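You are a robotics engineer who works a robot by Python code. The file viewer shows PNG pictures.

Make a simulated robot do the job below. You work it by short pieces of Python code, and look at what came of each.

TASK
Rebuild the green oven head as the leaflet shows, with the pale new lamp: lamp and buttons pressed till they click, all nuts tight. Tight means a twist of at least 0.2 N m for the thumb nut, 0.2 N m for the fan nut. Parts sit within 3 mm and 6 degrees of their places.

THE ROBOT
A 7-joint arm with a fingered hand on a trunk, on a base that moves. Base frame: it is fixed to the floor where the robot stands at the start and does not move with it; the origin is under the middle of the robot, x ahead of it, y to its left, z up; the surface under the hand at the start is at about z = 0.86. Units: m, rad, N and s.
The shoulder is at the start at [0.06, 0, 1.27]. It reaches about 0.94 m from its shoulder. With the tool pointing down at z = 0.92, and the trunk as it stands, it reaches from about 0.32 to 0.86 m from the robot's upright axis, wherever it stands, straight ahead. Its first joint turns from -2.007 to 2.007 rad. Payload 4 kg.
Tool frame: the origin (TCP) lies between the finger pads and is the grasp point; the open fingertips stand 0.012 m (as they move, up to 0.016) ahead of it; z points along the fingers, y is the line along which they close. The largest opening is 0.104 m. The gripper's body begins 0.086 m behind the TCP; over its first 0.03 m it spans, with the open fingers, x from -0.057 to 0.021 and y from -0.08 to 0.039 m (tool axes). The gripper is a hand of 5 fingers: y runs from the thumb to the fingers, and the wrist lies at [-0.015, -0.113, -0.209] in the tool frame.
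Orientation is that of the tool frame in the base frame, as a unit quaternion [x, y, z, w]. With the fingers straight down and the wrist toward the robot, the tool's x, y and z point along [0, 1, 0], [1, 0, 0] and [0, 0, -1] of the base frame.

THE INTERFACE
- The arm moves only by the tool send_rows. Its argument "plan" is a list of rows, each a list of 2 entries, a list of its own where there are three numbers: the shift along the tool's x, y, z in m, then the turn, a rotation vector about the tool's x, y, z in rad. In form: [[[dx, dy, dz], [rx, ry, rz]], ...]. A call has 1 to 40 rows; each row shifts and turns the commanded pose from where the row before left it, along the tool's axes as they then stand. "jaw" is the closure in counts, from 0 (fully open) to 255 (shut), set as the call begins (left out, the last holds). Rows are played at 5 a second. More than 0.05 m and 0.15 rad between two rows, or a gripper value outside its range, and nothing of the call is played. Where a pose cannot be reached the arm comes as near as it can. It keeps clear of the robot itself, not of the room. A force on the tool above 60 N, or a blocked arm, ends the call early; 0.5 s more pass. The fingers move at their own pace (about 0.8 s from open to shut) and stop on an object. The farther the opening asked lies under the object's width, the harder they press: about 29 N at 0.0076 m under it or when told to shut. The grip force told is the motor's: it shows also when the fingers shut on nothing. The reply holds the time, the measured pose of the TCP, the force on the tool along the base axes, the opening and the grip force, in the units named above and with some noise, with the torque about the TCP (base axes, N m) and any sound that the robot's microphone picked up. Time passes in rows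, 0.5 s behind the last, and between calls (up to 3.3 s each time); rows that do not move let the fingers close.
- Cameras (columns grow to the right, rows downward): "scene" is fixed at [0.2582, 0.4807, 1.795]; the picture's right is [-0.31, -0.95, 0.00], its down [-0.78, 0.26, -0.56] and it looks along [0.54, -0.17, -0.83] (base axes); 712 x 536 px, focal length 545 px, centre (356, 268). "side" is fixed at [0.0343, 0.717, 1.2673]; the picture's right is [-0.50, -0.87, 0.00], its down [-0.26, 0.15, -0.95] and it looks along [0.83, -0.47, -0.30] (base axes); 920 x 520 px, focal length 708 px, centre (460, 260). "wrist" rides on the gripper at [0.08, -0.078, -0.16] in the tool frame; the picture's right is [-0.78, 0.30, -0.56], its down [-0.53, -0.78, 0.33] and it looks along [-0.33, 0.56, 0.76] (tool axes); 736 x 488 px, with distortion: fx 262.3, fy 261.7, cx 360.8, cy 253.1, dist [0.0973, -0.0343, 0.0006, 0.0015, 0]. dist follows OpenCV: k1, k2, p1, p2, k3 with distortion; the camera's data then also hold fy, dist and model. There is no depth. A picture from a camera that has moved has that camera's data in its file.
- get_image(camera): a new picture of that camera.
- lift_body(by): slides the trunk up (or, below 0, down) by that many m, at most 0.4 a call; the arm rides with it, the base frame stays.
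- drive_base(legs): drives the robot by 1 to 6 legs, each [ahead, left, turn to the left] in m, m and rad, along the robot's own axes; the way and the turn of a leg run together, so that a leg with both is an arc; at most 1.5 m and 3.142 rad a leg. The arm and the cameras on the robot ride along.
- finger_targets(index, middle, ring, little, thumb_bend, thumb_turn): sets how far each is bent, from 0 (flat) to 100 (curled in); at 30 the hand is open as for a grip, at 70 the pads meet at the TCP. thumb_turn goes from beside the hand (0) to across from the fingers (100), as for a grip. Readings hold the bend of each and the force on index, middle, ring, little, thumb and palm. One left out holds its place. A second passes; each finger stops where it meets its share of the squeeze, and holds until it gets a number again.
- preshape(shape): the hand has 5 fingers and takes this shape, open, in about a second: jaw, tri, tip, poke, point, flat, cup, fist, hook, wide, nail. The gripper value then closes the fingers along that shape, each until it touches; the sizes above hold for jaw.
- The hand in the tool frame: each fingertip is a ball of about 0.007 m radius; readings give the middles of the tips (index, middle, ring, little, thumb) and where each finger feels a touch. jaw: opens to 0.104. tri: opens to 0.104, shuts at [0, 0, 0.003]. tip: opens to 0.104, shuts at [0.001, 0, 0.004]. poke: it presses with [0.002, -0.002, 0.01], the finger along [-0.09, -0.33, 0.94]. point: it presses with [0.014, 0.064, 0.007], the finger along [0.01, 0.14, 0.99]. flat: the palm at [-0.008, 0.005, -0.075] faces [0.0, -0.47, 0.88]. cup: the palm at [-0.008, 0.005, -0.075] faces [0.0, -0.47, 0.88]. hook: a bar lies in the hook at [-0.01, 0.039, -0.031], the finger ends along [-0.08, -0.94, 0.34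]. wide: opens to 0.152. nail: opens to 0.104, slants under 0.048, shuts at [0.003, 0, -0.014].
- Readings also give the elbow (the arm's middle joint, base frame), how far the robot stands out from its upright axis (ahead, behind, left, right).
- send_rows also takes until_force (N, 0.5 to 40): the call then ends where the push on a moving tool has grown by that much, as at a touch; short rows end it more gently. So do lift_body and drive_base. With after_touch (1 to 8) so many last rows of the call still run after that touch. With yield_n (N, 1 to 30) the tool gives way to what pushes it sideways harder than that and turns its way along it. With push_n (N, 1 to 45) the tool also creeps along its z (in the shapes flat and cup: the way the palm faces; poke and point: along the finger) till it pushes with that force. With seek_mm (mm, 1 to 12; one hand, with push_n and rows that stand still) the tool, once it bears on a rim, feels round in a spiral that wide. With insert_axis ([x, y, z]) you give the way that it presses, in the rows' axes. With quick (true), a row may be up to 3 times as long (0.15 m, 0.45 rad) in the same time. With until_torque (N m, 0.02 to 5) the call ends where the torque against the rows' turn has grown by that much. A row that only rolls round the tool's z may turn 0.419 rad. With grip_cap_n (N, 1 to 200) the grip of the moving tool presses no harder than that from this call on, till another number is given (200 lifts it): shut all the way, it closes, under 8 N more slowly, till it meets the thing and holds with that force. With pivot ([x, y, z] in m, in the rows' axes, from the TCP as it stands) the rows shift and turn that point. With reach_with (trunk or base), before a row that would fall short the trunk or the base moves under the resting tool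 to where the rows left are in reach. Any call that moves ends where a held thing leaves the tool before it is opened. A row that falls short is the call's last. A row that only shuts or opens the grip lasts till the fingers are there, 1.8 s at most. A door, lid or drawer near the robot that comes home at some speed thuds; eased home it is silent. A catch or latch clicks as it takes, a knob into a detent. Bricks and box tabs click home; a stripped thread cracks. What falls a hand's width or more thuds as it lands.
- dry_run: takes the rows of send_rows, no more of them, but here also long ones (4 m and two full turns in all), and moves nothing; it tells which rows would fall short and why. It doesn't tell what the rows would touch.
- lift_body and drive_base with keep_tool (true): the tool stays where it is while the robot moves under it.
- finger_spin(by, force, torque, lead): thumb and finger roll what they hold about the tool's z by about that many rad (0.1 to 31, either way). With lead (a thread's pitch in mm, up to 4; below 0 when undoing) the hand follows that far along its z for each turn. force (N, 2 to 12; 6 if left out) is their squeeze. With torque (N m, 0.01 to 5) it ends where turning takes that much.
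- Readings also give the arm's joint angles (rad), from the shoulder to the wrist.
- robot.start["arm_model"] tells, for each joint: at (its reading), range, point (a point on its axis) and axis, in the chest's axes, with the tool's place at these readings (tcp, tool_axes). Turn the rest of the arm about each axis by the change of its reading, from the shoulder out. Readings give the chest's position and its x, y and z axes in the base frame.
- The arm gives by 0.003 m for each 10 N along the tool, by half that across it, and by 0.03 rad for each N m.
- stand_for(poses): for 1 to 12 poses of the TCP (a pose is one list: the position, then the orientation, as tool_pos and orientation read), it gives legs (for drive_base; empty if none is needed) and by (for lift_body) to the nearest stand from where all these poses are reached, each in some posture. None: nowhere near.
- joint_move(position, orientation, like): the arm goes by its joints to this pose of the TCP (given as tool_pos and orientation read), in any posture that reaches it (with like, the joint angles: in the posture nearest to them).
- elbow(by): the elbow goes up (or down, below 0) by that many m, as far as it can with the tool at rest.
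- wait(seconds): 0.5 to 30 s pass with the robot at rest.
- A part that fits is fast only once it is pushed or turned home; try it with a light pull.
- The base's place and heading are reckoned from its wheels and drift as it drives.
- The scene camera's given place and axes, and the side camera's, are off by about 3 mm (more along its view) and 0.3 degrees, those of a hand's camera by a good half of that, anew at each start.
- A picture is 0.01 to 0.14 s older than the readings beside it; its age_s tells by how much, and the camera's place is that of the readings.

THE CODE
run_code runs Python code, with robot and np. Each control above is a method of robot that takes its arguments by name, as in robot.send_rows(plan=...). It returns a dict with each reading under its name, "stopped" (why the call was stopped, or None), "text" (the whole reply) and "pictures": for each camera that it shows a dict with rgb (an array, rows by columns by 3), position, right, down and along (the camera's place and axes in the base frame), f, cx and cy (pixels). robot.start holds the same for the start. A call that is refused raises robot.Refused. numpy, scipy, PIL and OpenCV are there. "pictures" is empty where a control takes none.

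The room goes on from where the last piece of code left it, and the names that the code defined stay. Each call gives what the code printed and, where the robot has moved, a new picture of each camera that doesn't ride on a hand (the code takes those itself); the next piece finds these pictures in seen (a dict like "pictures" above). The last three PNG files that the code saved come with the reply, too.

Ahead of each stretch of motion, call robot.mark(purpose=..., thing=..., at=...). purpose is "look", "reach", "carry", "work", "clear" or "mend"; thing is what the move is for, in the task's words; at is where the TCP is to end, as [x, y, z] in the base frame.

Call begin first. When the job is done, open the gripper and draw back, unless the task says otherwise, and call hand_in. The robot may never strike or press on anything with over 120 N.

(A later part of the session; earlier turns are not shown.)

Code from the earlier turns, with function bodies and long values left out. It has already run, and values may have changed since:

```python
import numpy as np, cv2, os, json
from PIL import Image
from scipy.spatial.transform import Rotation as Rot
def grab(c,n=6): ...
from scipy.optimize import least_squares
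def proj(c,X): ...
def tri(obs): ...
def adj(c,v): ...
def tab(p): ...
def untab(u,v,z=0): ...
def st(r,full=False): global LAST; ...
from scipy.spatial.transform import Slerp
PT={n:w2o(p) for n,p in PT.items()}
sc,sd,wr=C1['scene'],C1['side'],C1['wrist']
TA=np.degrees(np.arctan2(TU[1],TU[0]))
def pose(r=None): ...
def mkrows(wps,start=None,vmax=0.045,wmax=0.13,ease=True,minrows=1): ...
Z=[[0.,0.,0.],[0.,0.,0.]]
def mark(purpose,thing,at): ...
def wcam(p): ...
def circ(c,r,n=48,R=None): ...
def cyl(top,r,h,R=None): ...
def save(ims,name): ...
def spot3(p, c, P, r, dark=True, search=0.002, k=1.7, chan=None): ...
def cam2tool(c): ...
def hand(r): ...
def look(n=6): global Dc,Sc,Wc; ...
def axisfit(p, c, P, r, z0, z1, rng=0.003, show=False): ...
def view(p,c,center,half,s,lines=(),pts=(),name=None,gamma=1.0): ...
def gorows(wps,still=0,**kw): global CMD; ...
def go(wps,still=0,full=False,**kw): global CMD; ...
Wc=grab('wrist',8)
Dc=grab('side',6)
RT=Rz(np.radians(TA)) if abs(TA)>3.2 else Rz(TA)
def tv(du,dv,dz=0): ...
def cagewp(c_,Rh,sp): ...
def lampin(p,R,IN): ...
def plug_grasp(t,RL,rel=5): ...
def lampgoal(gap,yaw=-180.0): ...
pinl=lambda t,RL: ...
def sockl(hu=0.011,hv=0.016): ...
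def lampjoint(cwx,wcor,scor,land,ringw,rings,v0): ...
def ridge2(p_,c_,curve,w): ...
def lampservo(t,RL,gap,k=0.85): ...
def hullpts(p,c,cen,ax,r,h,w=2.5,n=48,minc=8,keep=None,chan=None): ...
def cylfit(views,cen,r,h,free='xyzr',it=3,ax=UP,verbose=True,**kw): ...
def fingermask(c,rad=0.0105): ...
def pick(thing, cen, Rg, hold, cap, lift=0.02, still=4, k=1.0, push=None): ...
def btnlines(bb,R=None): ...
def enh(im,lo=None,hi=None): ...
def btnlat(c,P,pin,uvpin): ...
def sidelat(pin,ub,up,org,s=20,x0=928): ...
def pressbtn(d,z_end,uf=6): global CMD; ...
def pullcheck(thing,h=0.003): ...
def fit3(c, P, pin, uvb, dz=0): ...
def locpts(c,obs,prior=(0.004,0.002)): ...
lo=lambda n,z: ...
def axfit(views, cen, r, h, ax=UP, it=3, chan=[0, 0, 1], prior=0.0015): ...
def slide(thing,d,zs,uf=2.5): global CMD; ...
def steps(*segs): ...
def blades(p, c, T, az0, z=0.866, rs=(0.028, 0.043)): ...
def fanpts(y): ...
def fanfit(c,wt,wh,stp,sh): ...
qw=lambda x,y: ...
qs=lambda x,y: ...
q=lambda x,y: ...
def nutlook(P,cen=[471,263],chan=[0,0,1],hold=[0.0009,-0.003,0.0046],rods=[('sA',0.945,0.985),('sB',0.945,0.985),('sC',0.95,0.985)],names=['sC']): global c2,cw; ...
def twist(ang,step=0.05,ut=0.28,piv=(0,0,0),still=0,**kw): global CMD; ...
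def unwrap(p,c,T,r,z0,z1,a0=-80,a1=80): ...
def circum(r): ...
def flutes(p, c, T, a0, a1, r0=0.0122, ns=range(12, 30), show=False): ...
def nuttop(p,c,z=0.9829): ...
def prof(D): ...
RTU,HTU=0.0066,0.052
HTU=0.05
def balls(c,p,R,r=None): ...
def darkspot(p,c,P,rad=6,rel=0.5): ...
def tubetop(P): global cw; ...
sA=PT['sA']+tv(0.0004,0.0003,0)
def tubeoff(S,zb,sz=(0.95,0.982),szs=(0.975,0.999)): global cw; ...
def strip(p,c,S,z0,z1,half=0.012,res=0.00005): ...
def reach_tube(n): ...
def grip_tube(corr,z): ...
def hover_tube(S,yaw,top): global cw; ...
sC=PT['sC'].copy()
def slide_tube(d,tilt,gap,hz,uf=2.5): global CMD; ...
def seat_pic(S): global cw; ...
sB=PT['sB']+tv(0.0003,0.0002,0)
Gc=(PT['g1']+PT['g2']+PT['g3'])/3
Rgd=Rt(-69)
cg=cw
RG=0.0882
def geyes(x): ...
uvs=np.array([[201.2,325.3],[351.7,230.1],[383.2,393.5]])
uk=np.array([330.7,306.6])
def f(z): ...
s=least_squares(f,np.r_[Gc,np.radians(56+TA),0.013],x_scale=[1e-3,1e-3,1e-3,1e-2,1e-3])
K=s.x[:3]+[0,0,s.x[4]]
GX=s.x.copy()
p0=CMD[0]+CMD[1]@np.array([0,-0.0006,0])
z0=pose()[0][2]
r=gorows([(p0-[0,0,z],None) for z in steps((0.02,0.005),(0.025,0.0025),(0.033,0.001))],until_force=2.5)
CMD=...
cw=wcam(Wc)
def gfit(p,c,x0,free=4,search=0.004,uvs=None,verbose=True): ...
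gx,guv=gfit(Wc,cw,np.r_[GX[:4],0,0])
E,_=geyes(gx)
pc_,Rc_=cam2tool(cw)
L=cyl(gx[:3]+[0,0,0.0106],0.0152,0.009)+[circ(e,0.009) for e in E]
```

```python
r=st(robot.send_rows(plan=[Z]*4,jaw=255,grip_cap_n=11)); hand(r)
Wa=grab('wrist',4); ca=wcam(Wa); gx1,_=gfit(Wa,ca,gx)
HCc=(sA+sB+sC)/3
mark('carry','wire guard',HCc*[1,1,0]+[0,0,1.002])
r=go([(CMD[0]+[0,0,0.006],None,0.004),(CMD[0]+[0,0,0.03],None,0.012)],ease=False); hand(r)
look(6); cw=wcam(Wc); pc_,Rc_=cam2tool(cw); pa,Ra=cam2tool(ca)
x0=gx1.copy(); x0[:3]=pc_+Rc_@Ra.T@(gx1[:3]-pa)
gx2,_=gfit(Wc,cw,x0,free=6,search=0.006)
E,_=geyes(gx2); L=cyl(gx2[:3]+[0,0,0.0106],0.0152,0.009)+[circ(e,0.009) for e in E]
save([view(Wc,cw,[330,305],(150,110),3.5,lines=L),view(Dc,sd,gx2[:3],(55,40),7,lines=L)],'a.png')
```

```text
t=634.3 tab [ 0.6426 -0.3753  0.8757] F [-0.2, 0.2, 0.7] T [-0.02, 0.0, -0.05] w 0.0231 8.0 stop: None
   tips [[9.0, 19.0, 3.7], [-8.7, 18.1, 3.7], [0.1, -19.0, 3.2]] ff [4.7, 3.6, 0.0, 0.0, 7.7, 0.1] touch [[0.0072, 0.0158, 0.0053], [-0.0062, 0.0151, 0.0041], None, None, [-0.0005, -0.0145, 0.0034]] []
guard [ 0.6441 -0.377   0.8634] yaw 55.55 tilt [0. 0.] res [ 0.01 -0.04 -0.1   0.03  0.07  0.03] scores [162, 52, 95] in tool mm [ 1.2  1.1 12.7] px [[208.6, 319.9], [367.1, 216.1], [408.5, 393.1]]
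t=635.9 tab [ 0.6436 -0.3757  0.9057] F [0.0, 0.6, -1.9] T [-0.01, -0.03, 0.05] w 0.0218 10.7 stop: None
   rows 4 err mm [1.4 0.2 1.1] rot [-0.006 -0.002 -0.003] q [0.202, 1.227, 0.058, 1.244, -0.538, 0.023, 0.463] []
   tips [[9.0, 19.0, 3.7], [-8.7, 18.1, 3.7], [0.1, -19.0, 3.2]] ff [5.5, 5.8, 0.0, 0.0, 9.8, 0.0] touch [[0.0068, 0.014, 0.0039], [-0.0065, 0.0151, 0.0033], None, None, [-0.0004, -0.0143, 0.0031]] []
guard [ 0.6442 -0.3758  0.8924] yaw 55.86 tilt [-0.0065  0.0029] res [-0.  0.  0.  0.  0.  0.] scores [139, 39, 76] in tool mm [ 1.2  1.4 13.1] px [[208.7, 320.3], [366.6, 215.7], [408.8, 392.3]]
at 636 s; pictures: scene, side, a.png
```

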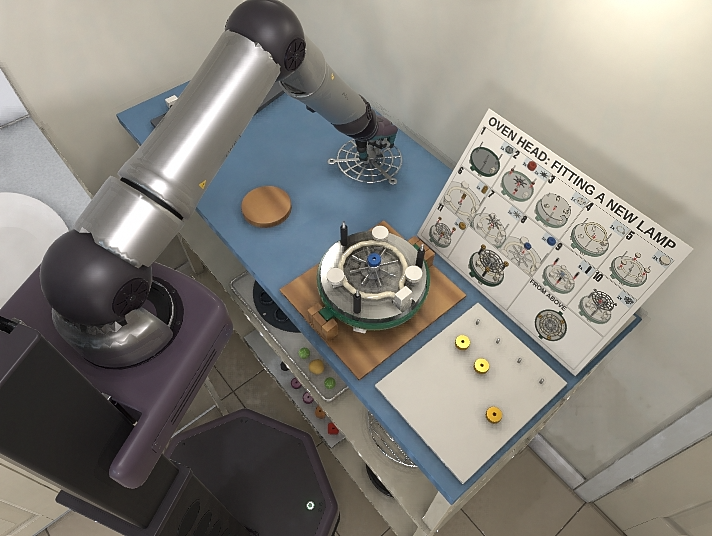

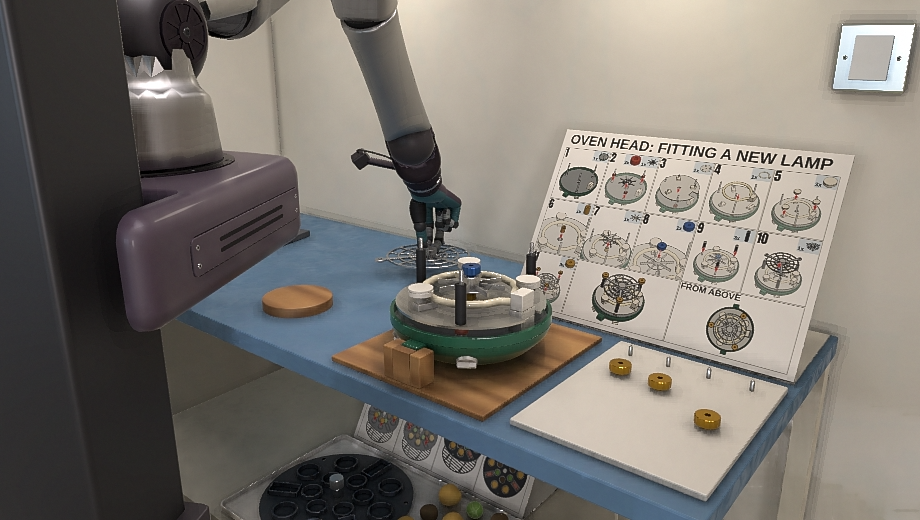

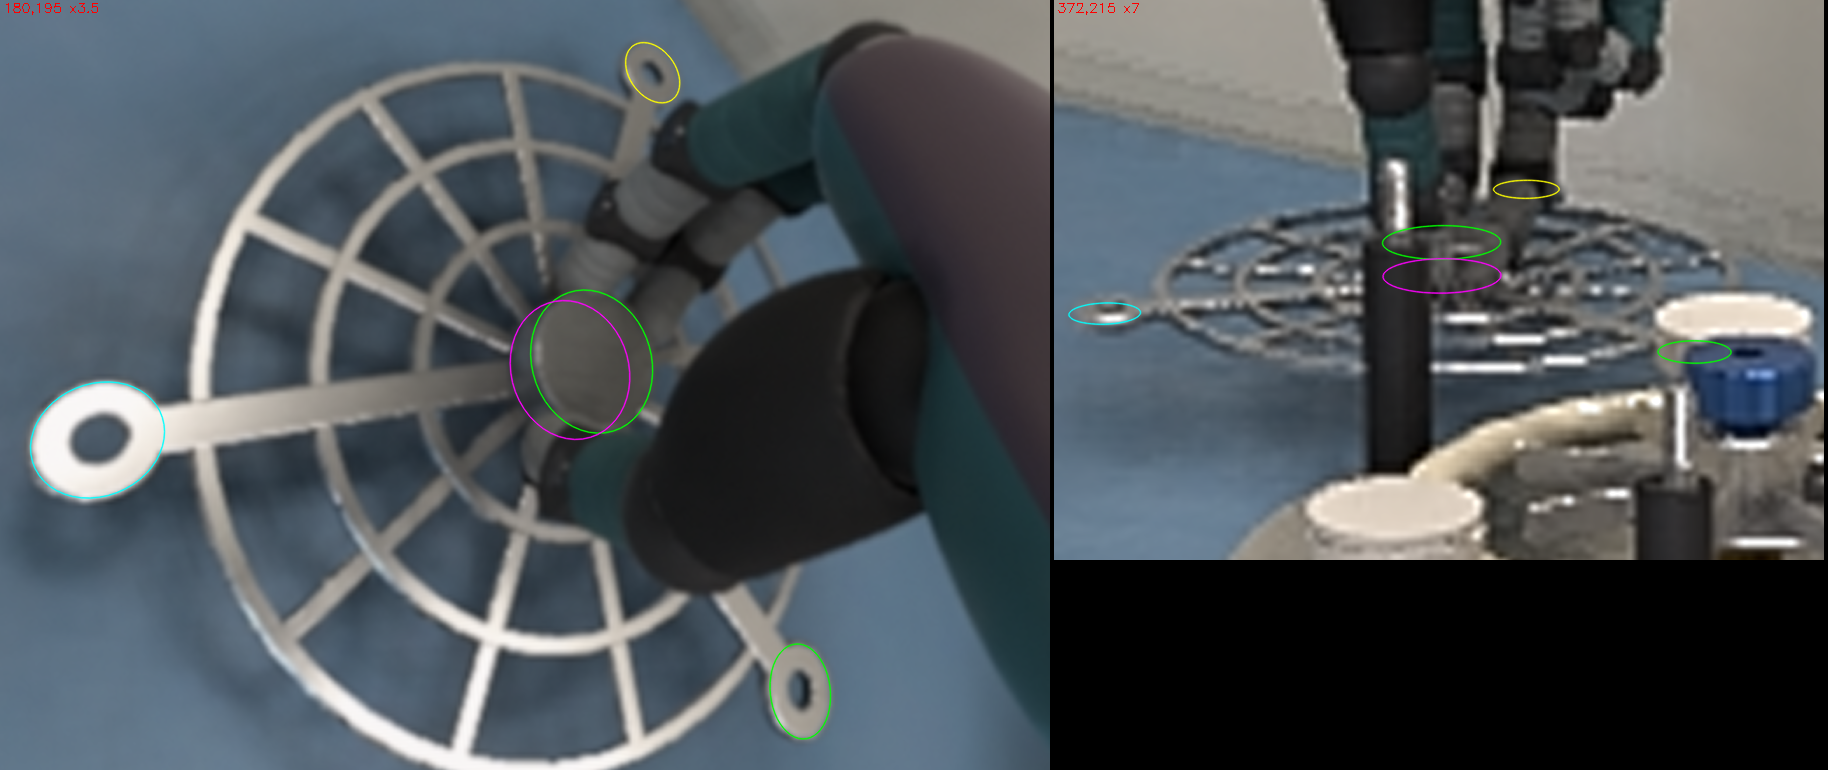

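```python
SS=np.array([sA,sB,sC]); HCc=SS.mean(0)
ang=np.mean([np.arctan2(*(s-HCc)[[1,0]])-a for s,a in zip(SS,np.radians([0,-120,120]))]); print('stud yaw',np.degrees(ang)-TA,tab(HCc))
def guard_target(gx,c,cen,yaw):
    pc_,Rc_=cam2tool(c); _,Rr=geyes(gx); Q=Rot.from_rotvec([0,0,yaw]).as_matrix()@Rr.T
    Rn=Q@CMD[1]; h=Rc_.T@(gx[:3]-pc_)-np.array([0.001,0.0006,0])
    return cen-Rn@h,Rn
tg,Rn=guard_target(gx2,cw,HCc*[1,1,0]+[0,0,1.0115],ang); print(tab(tg))
Rm=Slerp([0,1],Rot.from_matrix([CMD[1],Rn]))
wp=[(untab(0.615,-0.35,1.0),Rm(0.2).as_matrix()),(untab(0.55,-0.295,1.05),Rm(0.5).as_matrix()),(untab(0.39,-0.168,1.05),Rn),(tg+[0,0,0.012],Rn,0.018),(tg,Rn,0.004)]
t=robot.dry_run(plan=mkrows(wp,vmax=0.032)[0])['text']; assert t.startswith('every row is in reach'),t
pa,Ra=cam2tool(cw); GT=(Ra.T@(gx2[:3]-pa),Ra.T@geyes(gx2)[1])
r=go(wp,vmax=0.032,still=1); hand(r)
look(8); cw=wcam(Wc); pc_,Rc_=cam2tool(cw)
def gnow(c):
    pc_,Rc_=cam2tool(c); Rr=Rc_@GT[1]; yaw=np.arctan2(Rr[1,0],Rr[0,0]); tl=Rot.from_matrix(Rr@Rot.from_rotvec([0,0,-yaw]).as_matrix()).as_rotvec()
    return np.r_[pc_+Rc_@GT[0],yaw,tl[:2]]
g3=gnow(cw); E,_=geyes(g3); print(tab(g3[:3]),np.degrees(g3[3])-TA,g3[4:])
L=[circ(e,0.009) for e in E]
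save([view(Wc,cw,e,30,9,lines=[l],pts=[s]) for e,l,s in zip(E,L,SS)],'a.png')
save([view(Dc,sd,s,20,13,lines=[l],pts=[s]) for e,l,s in zip(E,L,SS)],'b.png')
save([view(Sc,sc,s,16,16,lines=[l],pts=[s]) for e,l,s in zip(E,L,SS)],'c.png')
```

```text
stud yaw -0.2698649276860614 [ 0.3752 -0.1557  1.0041]
[ 0.3753 -0.1549  1.0246]
t=639.7 tab [ 0.376  -0.155   1.0251] F [0.3, 1.1, -1.1] T [0.0, -0.04, -0.01] w 0.0208 11.1 stop: None
   rows 18 err mm [0.6 0.2 0.5] rot [-0.006  0.001  0.001] q [-0.234, 0.733, -0.756, 2.257, -0.079, -0.166, 0.932] []
   tips [[8.0, 17.9, 3.2], [-8.7, 18.1, 3.7], [0.1, -19.0, 3.2]] ff [5.3, 4.7, 0.1, 0.0, 9.4, 0.1] touch [[0.0079, 0.0147, 0.004], [-0.0062, 0.0144, 0.0041], None, None, [-0.001, -0.0148, 0.0031]] []
[ 0.3751 -0.1563  1.0126] -0.144901096015154 [ 0.0002 -0.001 ]
at 640 s; pictures: scene, side, a.png, b.png, c.png
```

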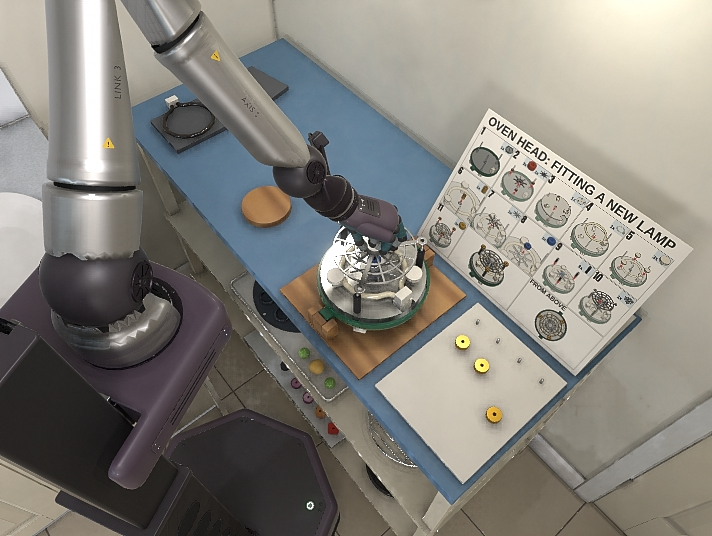

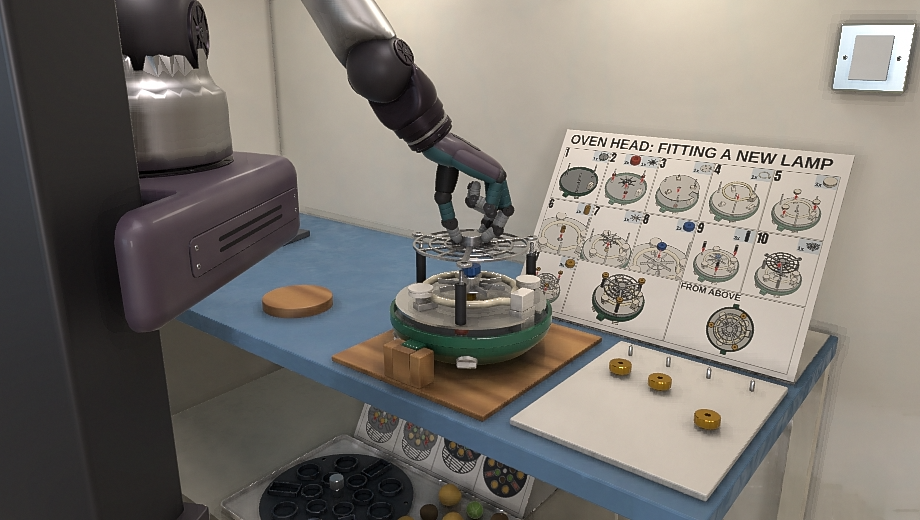

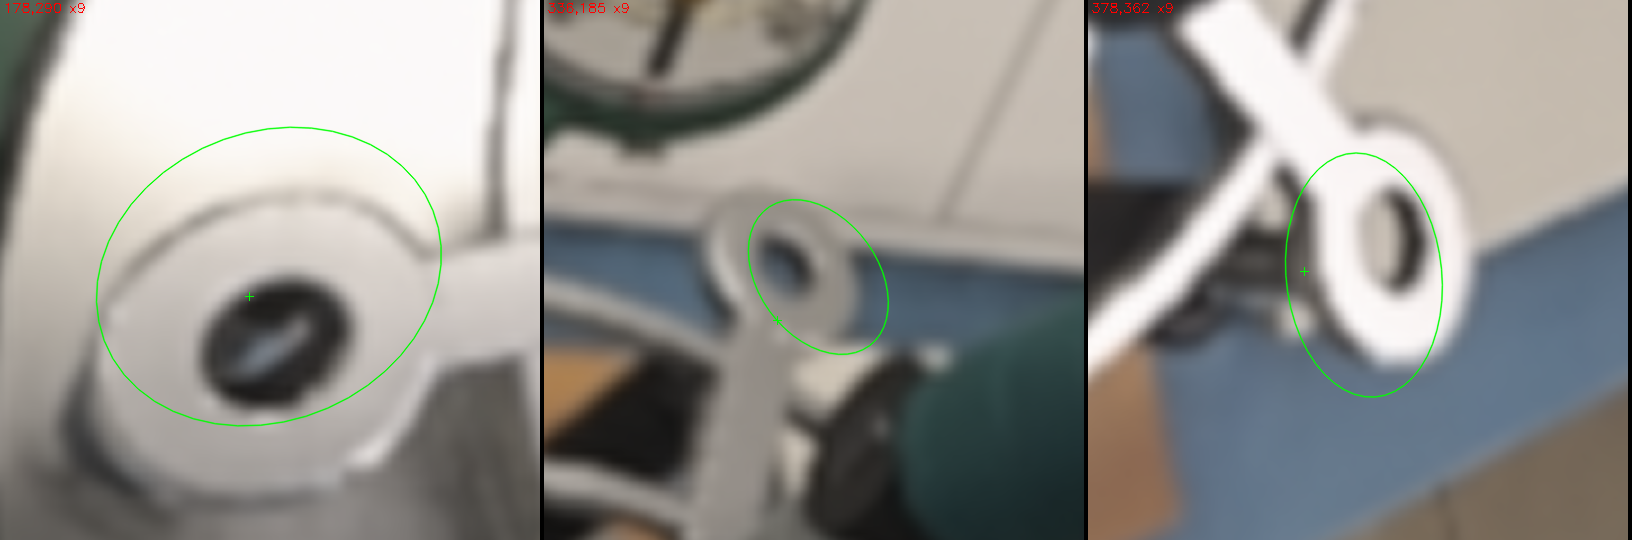

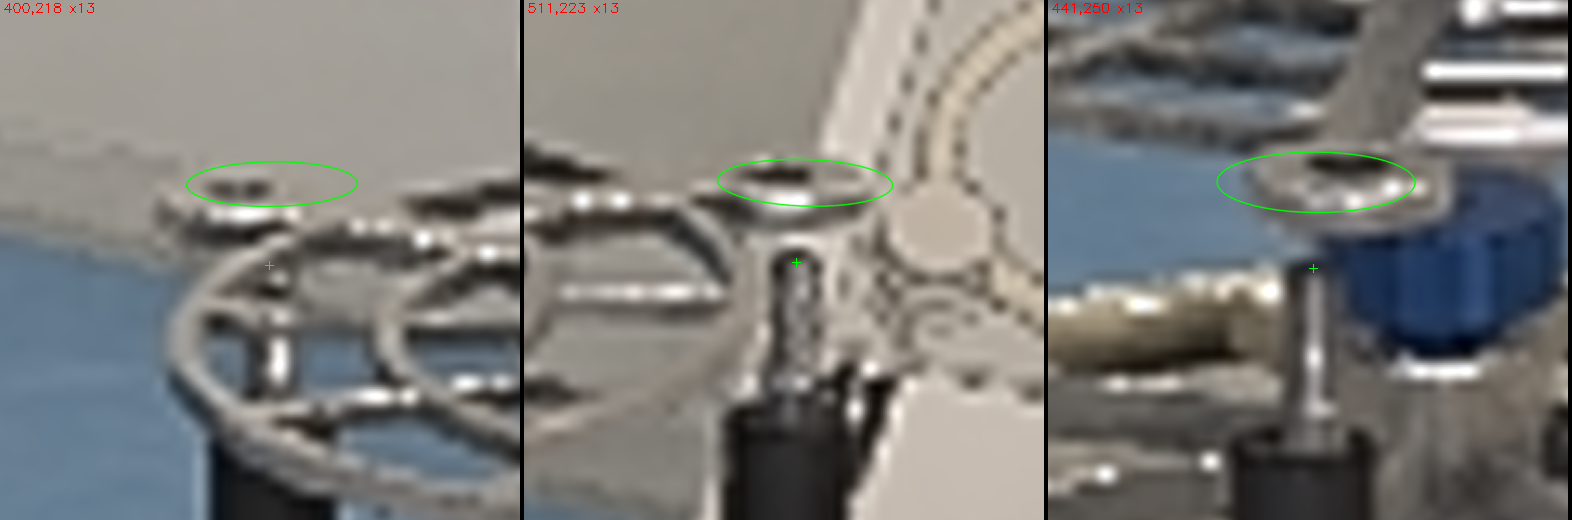

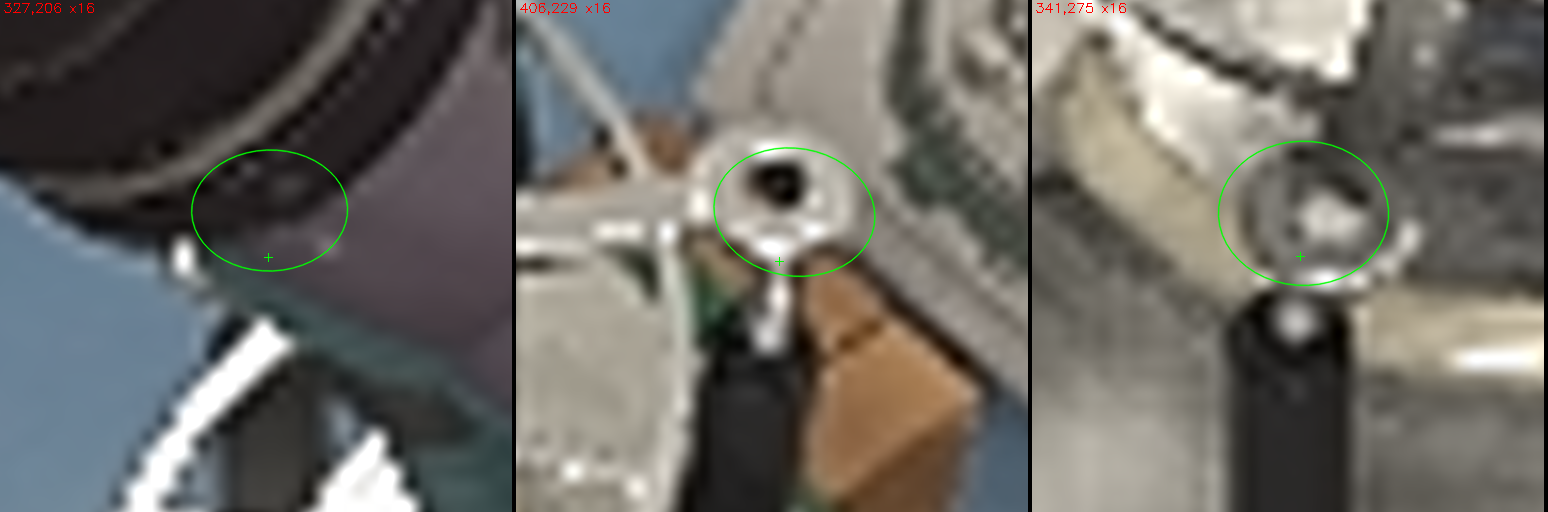

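```python
uw=np.array([[208.8,328.1],[362.6,214.6],[412.0,389.0]])
gx3,_=gfit(Wc,cw,g3,free=6,uvs=uw)
L=sum([cyl(s*[1,1,0]+[0,0,0.987],RTU,HTU)+[circ(s,0.0025)] for s in SS],[])+[circ(PT[q]*[1,1,0]+[0,0,0.9655],0.0157) for q in ['q1','q2','q3']]
Image.fromarray(view(Wc,cw,[310,310],(150,120),5,lines=L)).save('a.png')
```

```text
guard [ 0.3754 -0.1557  1.0132] yaw 2.38 tilt [ 0.0174 -0.0056] res [ 0. -0.  0. -0. -0. -0.] scores None in tool mm [ 1.2  0.7 12.4] px [[208.8, 328.1], [362.6, 214.6], [412.0, 389.0]]
at 640 s; pictures: a.png
```

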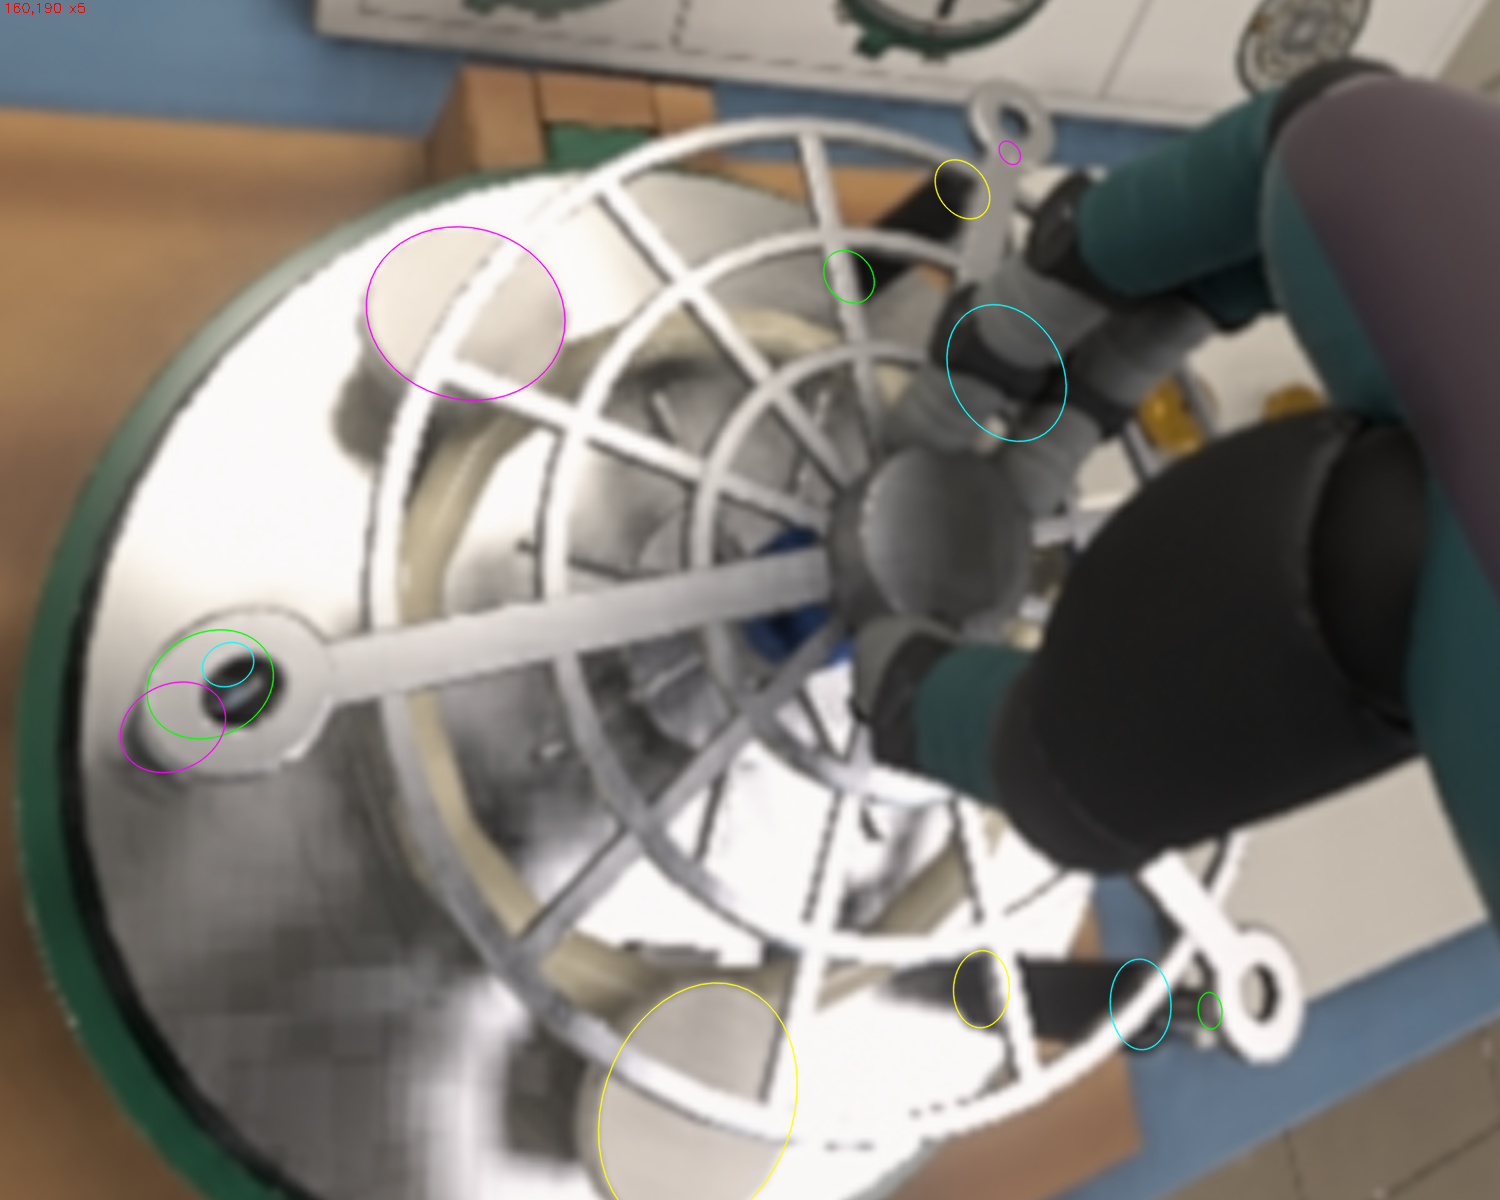

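```python
def gjoint(x0,uw,us,usc,c):
    def f(z):
        E,_=geyes(z[:6]); cc=adj(c,z[6:12]); r=[(proj(cc,E)-uw).ravel()/0.3]
        for i,uv in us.items(): r.append((proj(sd,E[i])-uv)/np.array([0.3,0.6]))
        for i,uv in usc.items(): r.append((proj(sc,E[i])-uv)/0.5)
        return np.r_[np.concatenate(r),z[6:9]/0.002,z[9:12]/0.0007]
    s=least_squares(f,np.r_[x0,np.zeros(6)],x_scale=[1e-3]*3+[1e-2]*3+[1e-3]*6); x=s.x[:6]; E,_=geyes(x)
    print('guard',tab(x[:3]),'yaw',round(np.degrees(x[3])-TA,2),'tilt',np.round(x[4:],4),'cam',np.round(s.x[6:],4),'res',np.round(s.fun,1))
    print('eye - stud (table mm)',np.round((E-SS)@RT*1e3,2).tolist()); return x
gx4=gjoint(gx3,uw,{0:[418.5,233.6],1:[531.0,238.0],2:[464.4,264.6]},{1:[422.2,240.9],2:[359.6,288.6]},cw)
print('wrist only',np.round((geyes(gx3)[0]-SS)@RT*1e3,2).tolist())
for s in SS: print(axisfit(Dc,sd,s,0.0025,0.993,1.001,0.002)[0]*1e3, axisfit(Dc,sd,s,RTU,0.97,0.984,0.002)[0]*1e3)
```

```text
guard [ 0.3755 -0.1558  1.0117] yaw 2.34 tilt [0.0126 0.0057] cam [ 0.     -0.0009  0.0001  0.0001  0.0001 -0.0006] res [-0.1  0.2  0.3  0.4 -0.3 -0.5  0.6 -0.2 -0.7 -0.4 -0.2 -1.   0.4  0.6  0.3  0.5  0.  -0.4  0.   0.1  0.1 -0.9]
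eye - stud (table mm) [[-0.12, 4.2, 8.02], [3.73, -2.51, 6.36], [-2.72, -1.99, 8.32]]
wrist only [[-0.17, 4.34, 10.66], [3.76, -2.46, 7.38], [-2.83, -1.95, 9.3]]
-0.5000000000000027 -0.05000000000000338
0.2499999999999959 -0.15000000000000321
-1.1000000000000016 -1.0500000000000016
at 640 s; pictures: none, as the robot has not moved
```

```python
def gcorr(x,z,k=1.0):
    _,Rr=geyes(x); Q=Rot.from_rotvec(k*Rot.from_matrix(Rot.from_rotvec([0,0,ang]).as_matrix()@Rr.T).as_rotvec()).as_matrix()
    p0,R0=CMD; gc=p0+R0@np.array([0.0002,0.0002,0.0125]); dd=np.r_[k*(HCc-x[:3])[:2],z-x[2]]
    return gc+dd+Q@(p0-gc),Q@R0
p1,R1=gcorr(gx4,1.0085)
r=gorows([(p1+[0,0,0.0016],R1),(p1,None)]); hand(r)
look(8); cw=wcam(Wc)
x0=np.r_[HCc[:2],1.0085,ang,0,0]; E,_=geyes(x0); L=[circ(e,0.009) for e in E]
save([view(Wc,cw,e,30,9,pts=[s]) for e,l,s in zip(E,L,SS)],'a.png')
save([view(Dc,sd,s,20,13,pts=[s]) for e,l,s in zip(E,L,SS)],'b.png')
save([view(Sc,sc,s,16,16,pts=[s]) for e,l,s in zip(E,L,SS)],'c.png')
```

```text
t=640.6 tab [ 0.374  -0.1534  1.0213] F [-0.5, -0.5, -1.4] T [0.0, 0.01, 0.02] w 0.0206 10.6 stop: None
   err mm [-1.4  0.8 -0.1] rot [-0.004 -0.002  0.   ] q [-0.258, 0.764, -0.77, 2.255, -0.033, -0.166, 0.96] []
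   tips [[8.0, 17.9, 3.2], [-8.7, 18.1, 3.7], [0.1, -19.0, 3.2]] ff [5.3, 4.7, 0.1, 0.1, 9.4, 0.0] touch [[0.0076, 0.0137, 0.004], [-0.0057, 0.0141, 0.0041], None, None, [-0.0014, -0.0147, 0.0024]] []
at 641 s; pictures: scene, side, a.png, b.png, c.png
```

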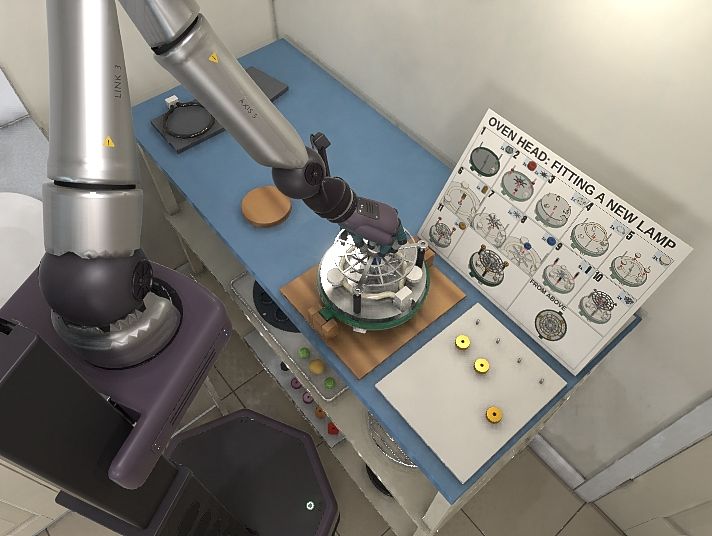

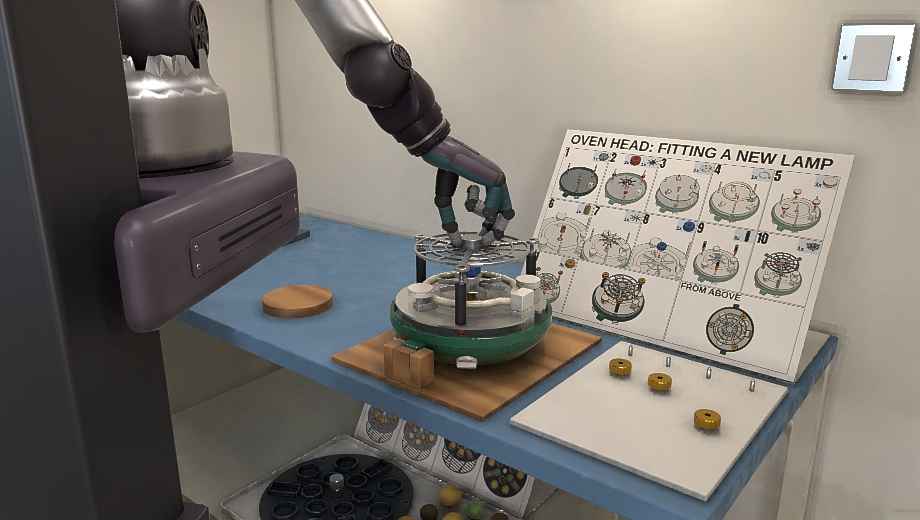

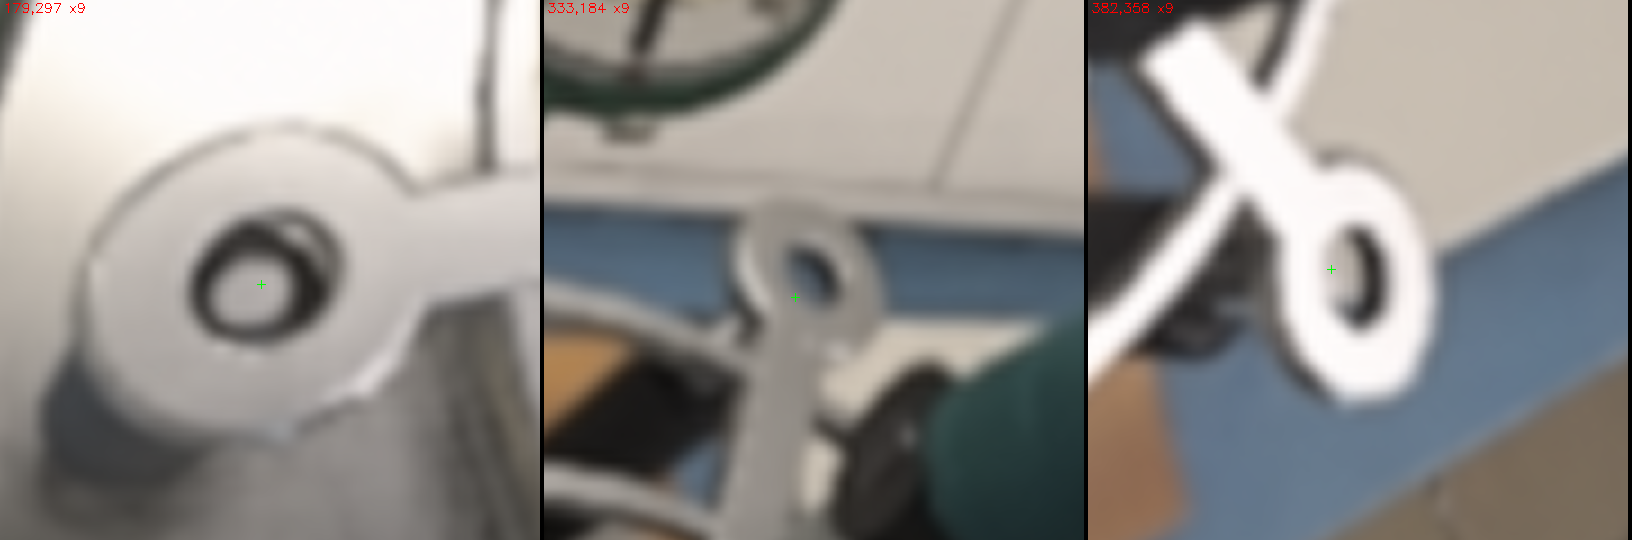

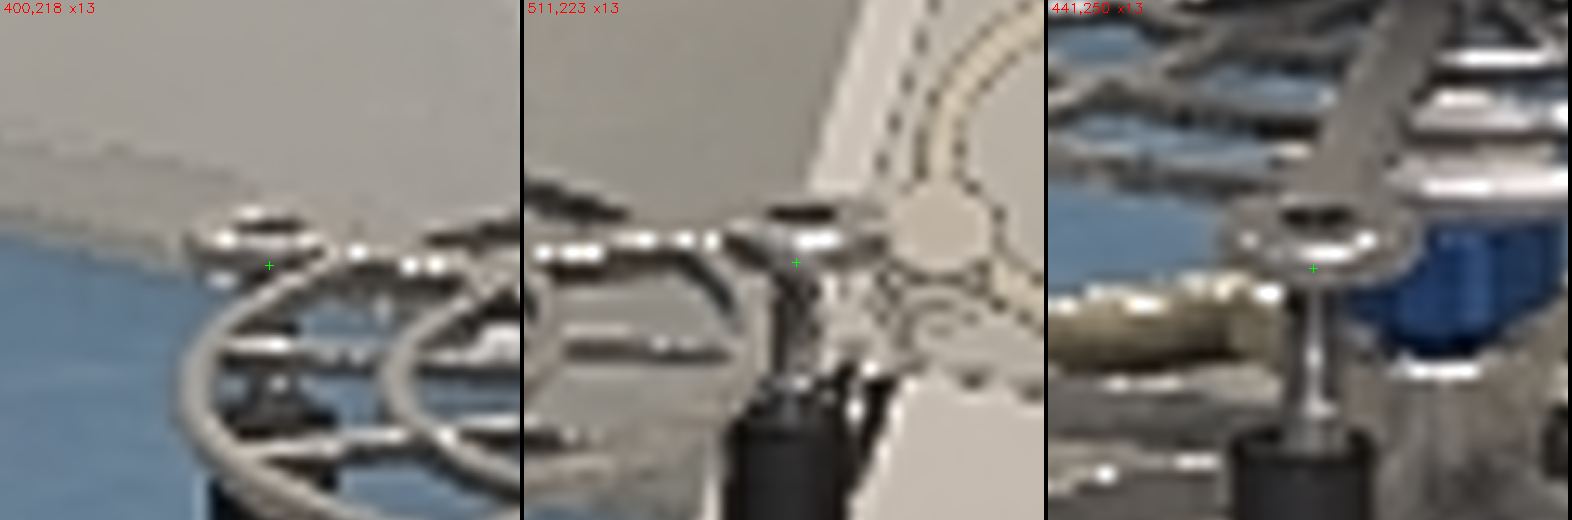

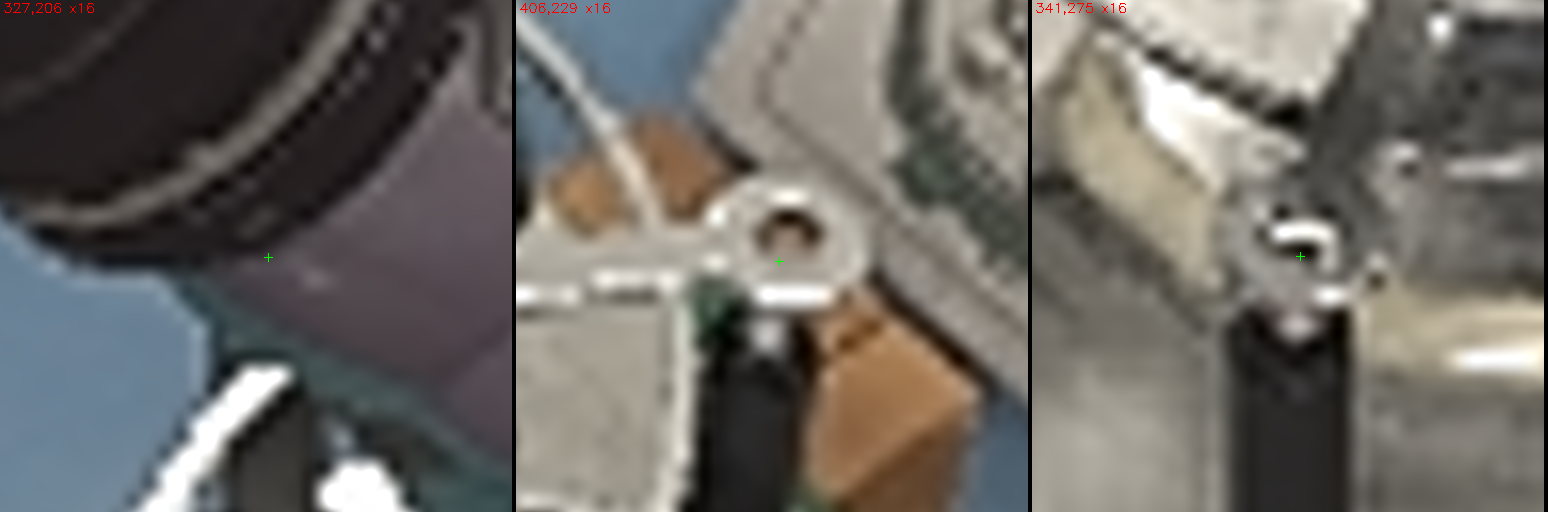

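```python
uw=np.array([[179+266/9,297+277/9],[333+(811-544)/9,184+277/9],[382+(1357-1088)/9,358+278/9]])
cw2=locpts(cw,[(sA,np.array([179+250/9,297+291/9]),0.3)],prior=(0.002,0.0008))
gx5=gjoint(x0,uw,{0:[400+267/13,218+238/13],1:[511+(803-524)/13,223+230/13],2:[441+(1321-1048)/13,250+240/13]},{1:[406+(787-516)/16,229+238/16],2:[341+(1303-1032)/16,275+235/16]},cw2)
```

```text
corr [ 0.0003  0.0005  0.     -0.0004 -0.0004  0.0001] [[0.0, -0.0]]
guard [ 0.3751 -0.1562  1.0075] yaw -0.15 tilt [0.0002 0.0042] cam [ 0.0012 -0.0012 -0.0015 -0.0002  0.     -0.0007] res [ 0.3  0.7 -0.1 -0.2 -0.3 -0.6  1.4 -0.4  0.   0.  -1.4 -1.   0.3  0.2 -0.   0.3  0.6 -0.6 -0.7 -0.3  0.1 -1. ]
eye - stud (table mm) [[-0.45, -0.02, 3.47], [-0.02, -1.06, 3.23], [0.15, -0.4, 3.35]]
at 641 s; pictures: none, as the robot has not moved
```

```python
p0=CMD[0]+tv(0.0002,0.0004,0)
r=gorows([(p0-[0,0,z],None) for z in steps((0.008,0.002))],until_force=3); hand(r)
look(6); cw=wcam(Wc)
x0=np.r_[HCc[:2],1.0,ang,0,0]; E,_=geyes(x0)
save([view(Wc,cw,e,30,9,pts=[s]) for e,s in zip(E,SS)],'a.png')
save([view(Dc,sd,s,20,13,pts=[s]) for e,s in zip(E,SS)],'b.png')
```

```text
t=641.8 tab [ 0.3747 -0.1533  1.0137] F [0.1, 0.1, -1.9] T [0.05, 0.03, 0.01] w 0.0206 10.9 stop: None
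   err mm [-0.9  0.6  0.3] rot [-0.004 -0.002  0.   ] q [-0.262, 0.799, -0.768, 2.251, -0.082, -0.187, 1.031] []
   tips [[8.0, 17.9, 3.2], [-8.7, 18.1, 3.7], [0.1, -19.0, 3.2]] ff [5.4, 4.7, 0.1, 0.1, 9.5, 0.0] touch [[0.0086, 0.0131, 0.004], [-0.0061, 0.0141, 0.0043], None, None, [-0.001, -0.014, 0.0033]] []
at 642 s; pictures: scene, side, a.png, b.png
```

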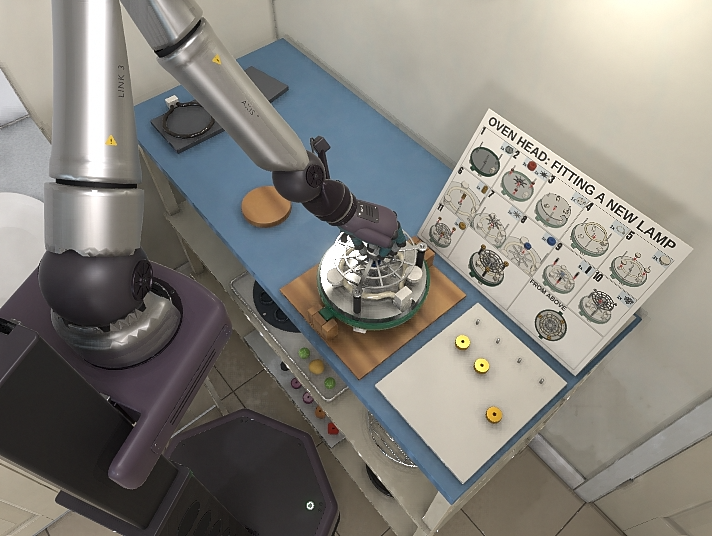

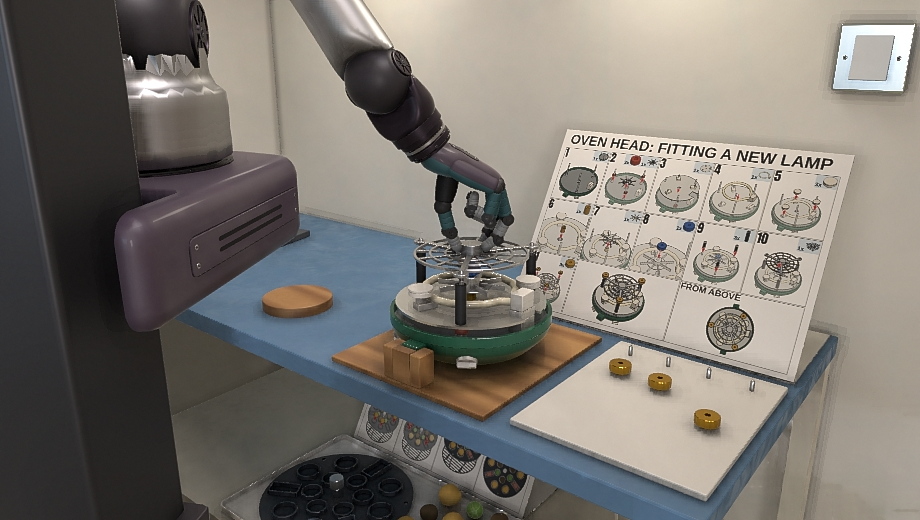

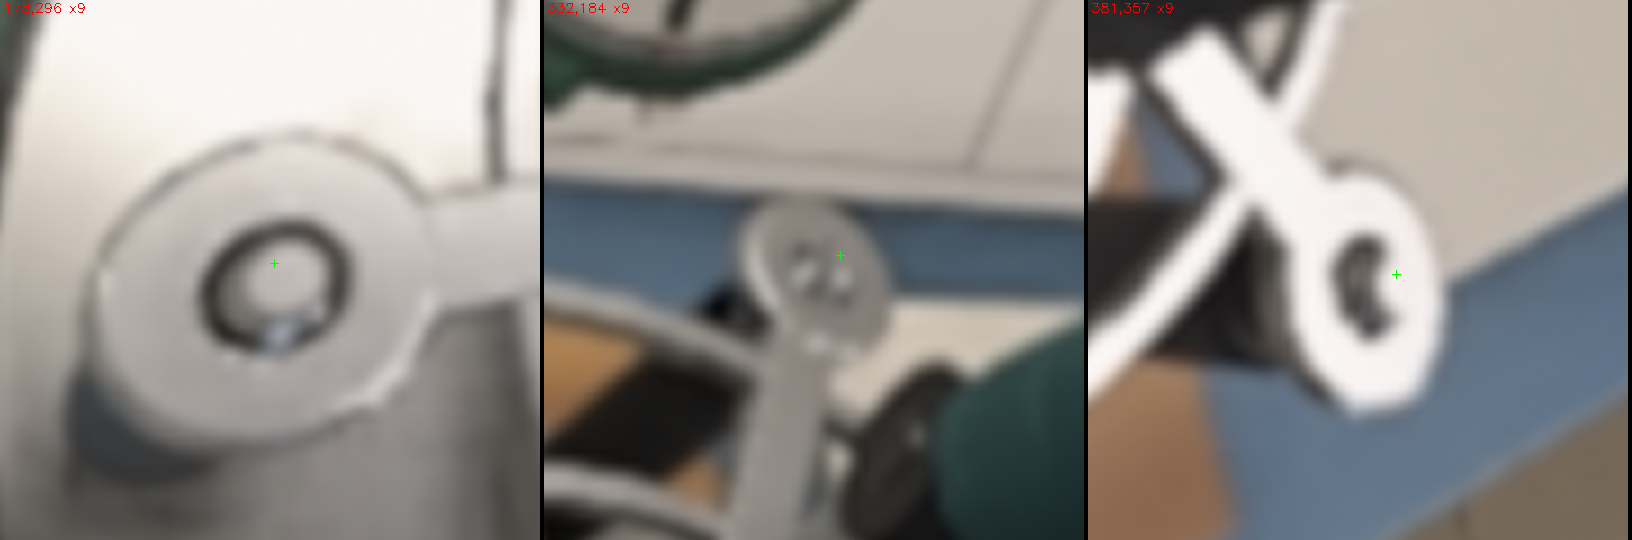

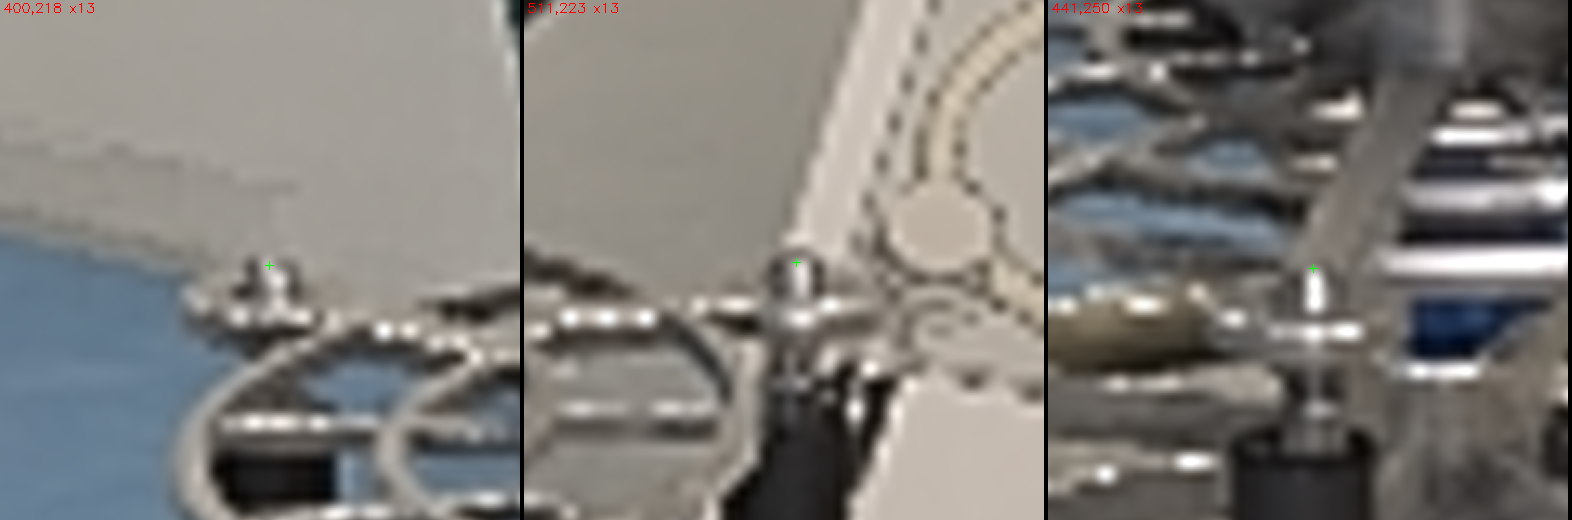

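```python
z0=pose()[0][2]
r=slide('wire guard',np.zeros(3),steps((0.008,0.002),(0.014,0.0012)),uf=3); print('went',z0-pose()[0][2])
look(6); cw=wcam(Wc)
x0=np.r_[HCc[:2],0.989,ang,0,0]; E,_=geyes(x0)
save([view(Wc,cw,e,30,9,pts=[s]) for e,s in zip(E,SS)],'a.png')
save([view(Dc,sd,s-[0,0,0.01],20,13,pts=[s],lines=[circ(e,0.009)]) for e,s in zip(E,SS)],'b.png')
```

```text
t=643.3 tab [ 0.3754 -0.1543  1.0073] F [0.2, -0.5, -0.2] T [0.05, -0.02, 0.01] w 0.0225 11.5 stop: stopped in row 5: the force on the tool changed by as much as was asked; the commanded pose now lies on the row's line, as far along as the tool got
   err mm [0.1 0.  7.9] rot [-0.002 -0.002  0.   ] q [-0.253, 0.819, -0.757, 2.246, -0.077, -0.199, 1.035] []
   tips [[8.0, 17.9, 3.2], [-9.5, 17.6, 3.1], [0.9, -19.3, 2.6]] ff [5.9, 4.8, 0.1, 0.0, 9.1, 0.0] touch [[0.0073, 0.014, 0.004], [-0.0074, 0.0148, 0.0023], None, None, [-0.0003, -0.0137, 0.0031]] []
went 0.006399999999999961
at 643 s; pictures: scene, side, a.png, b.png
```

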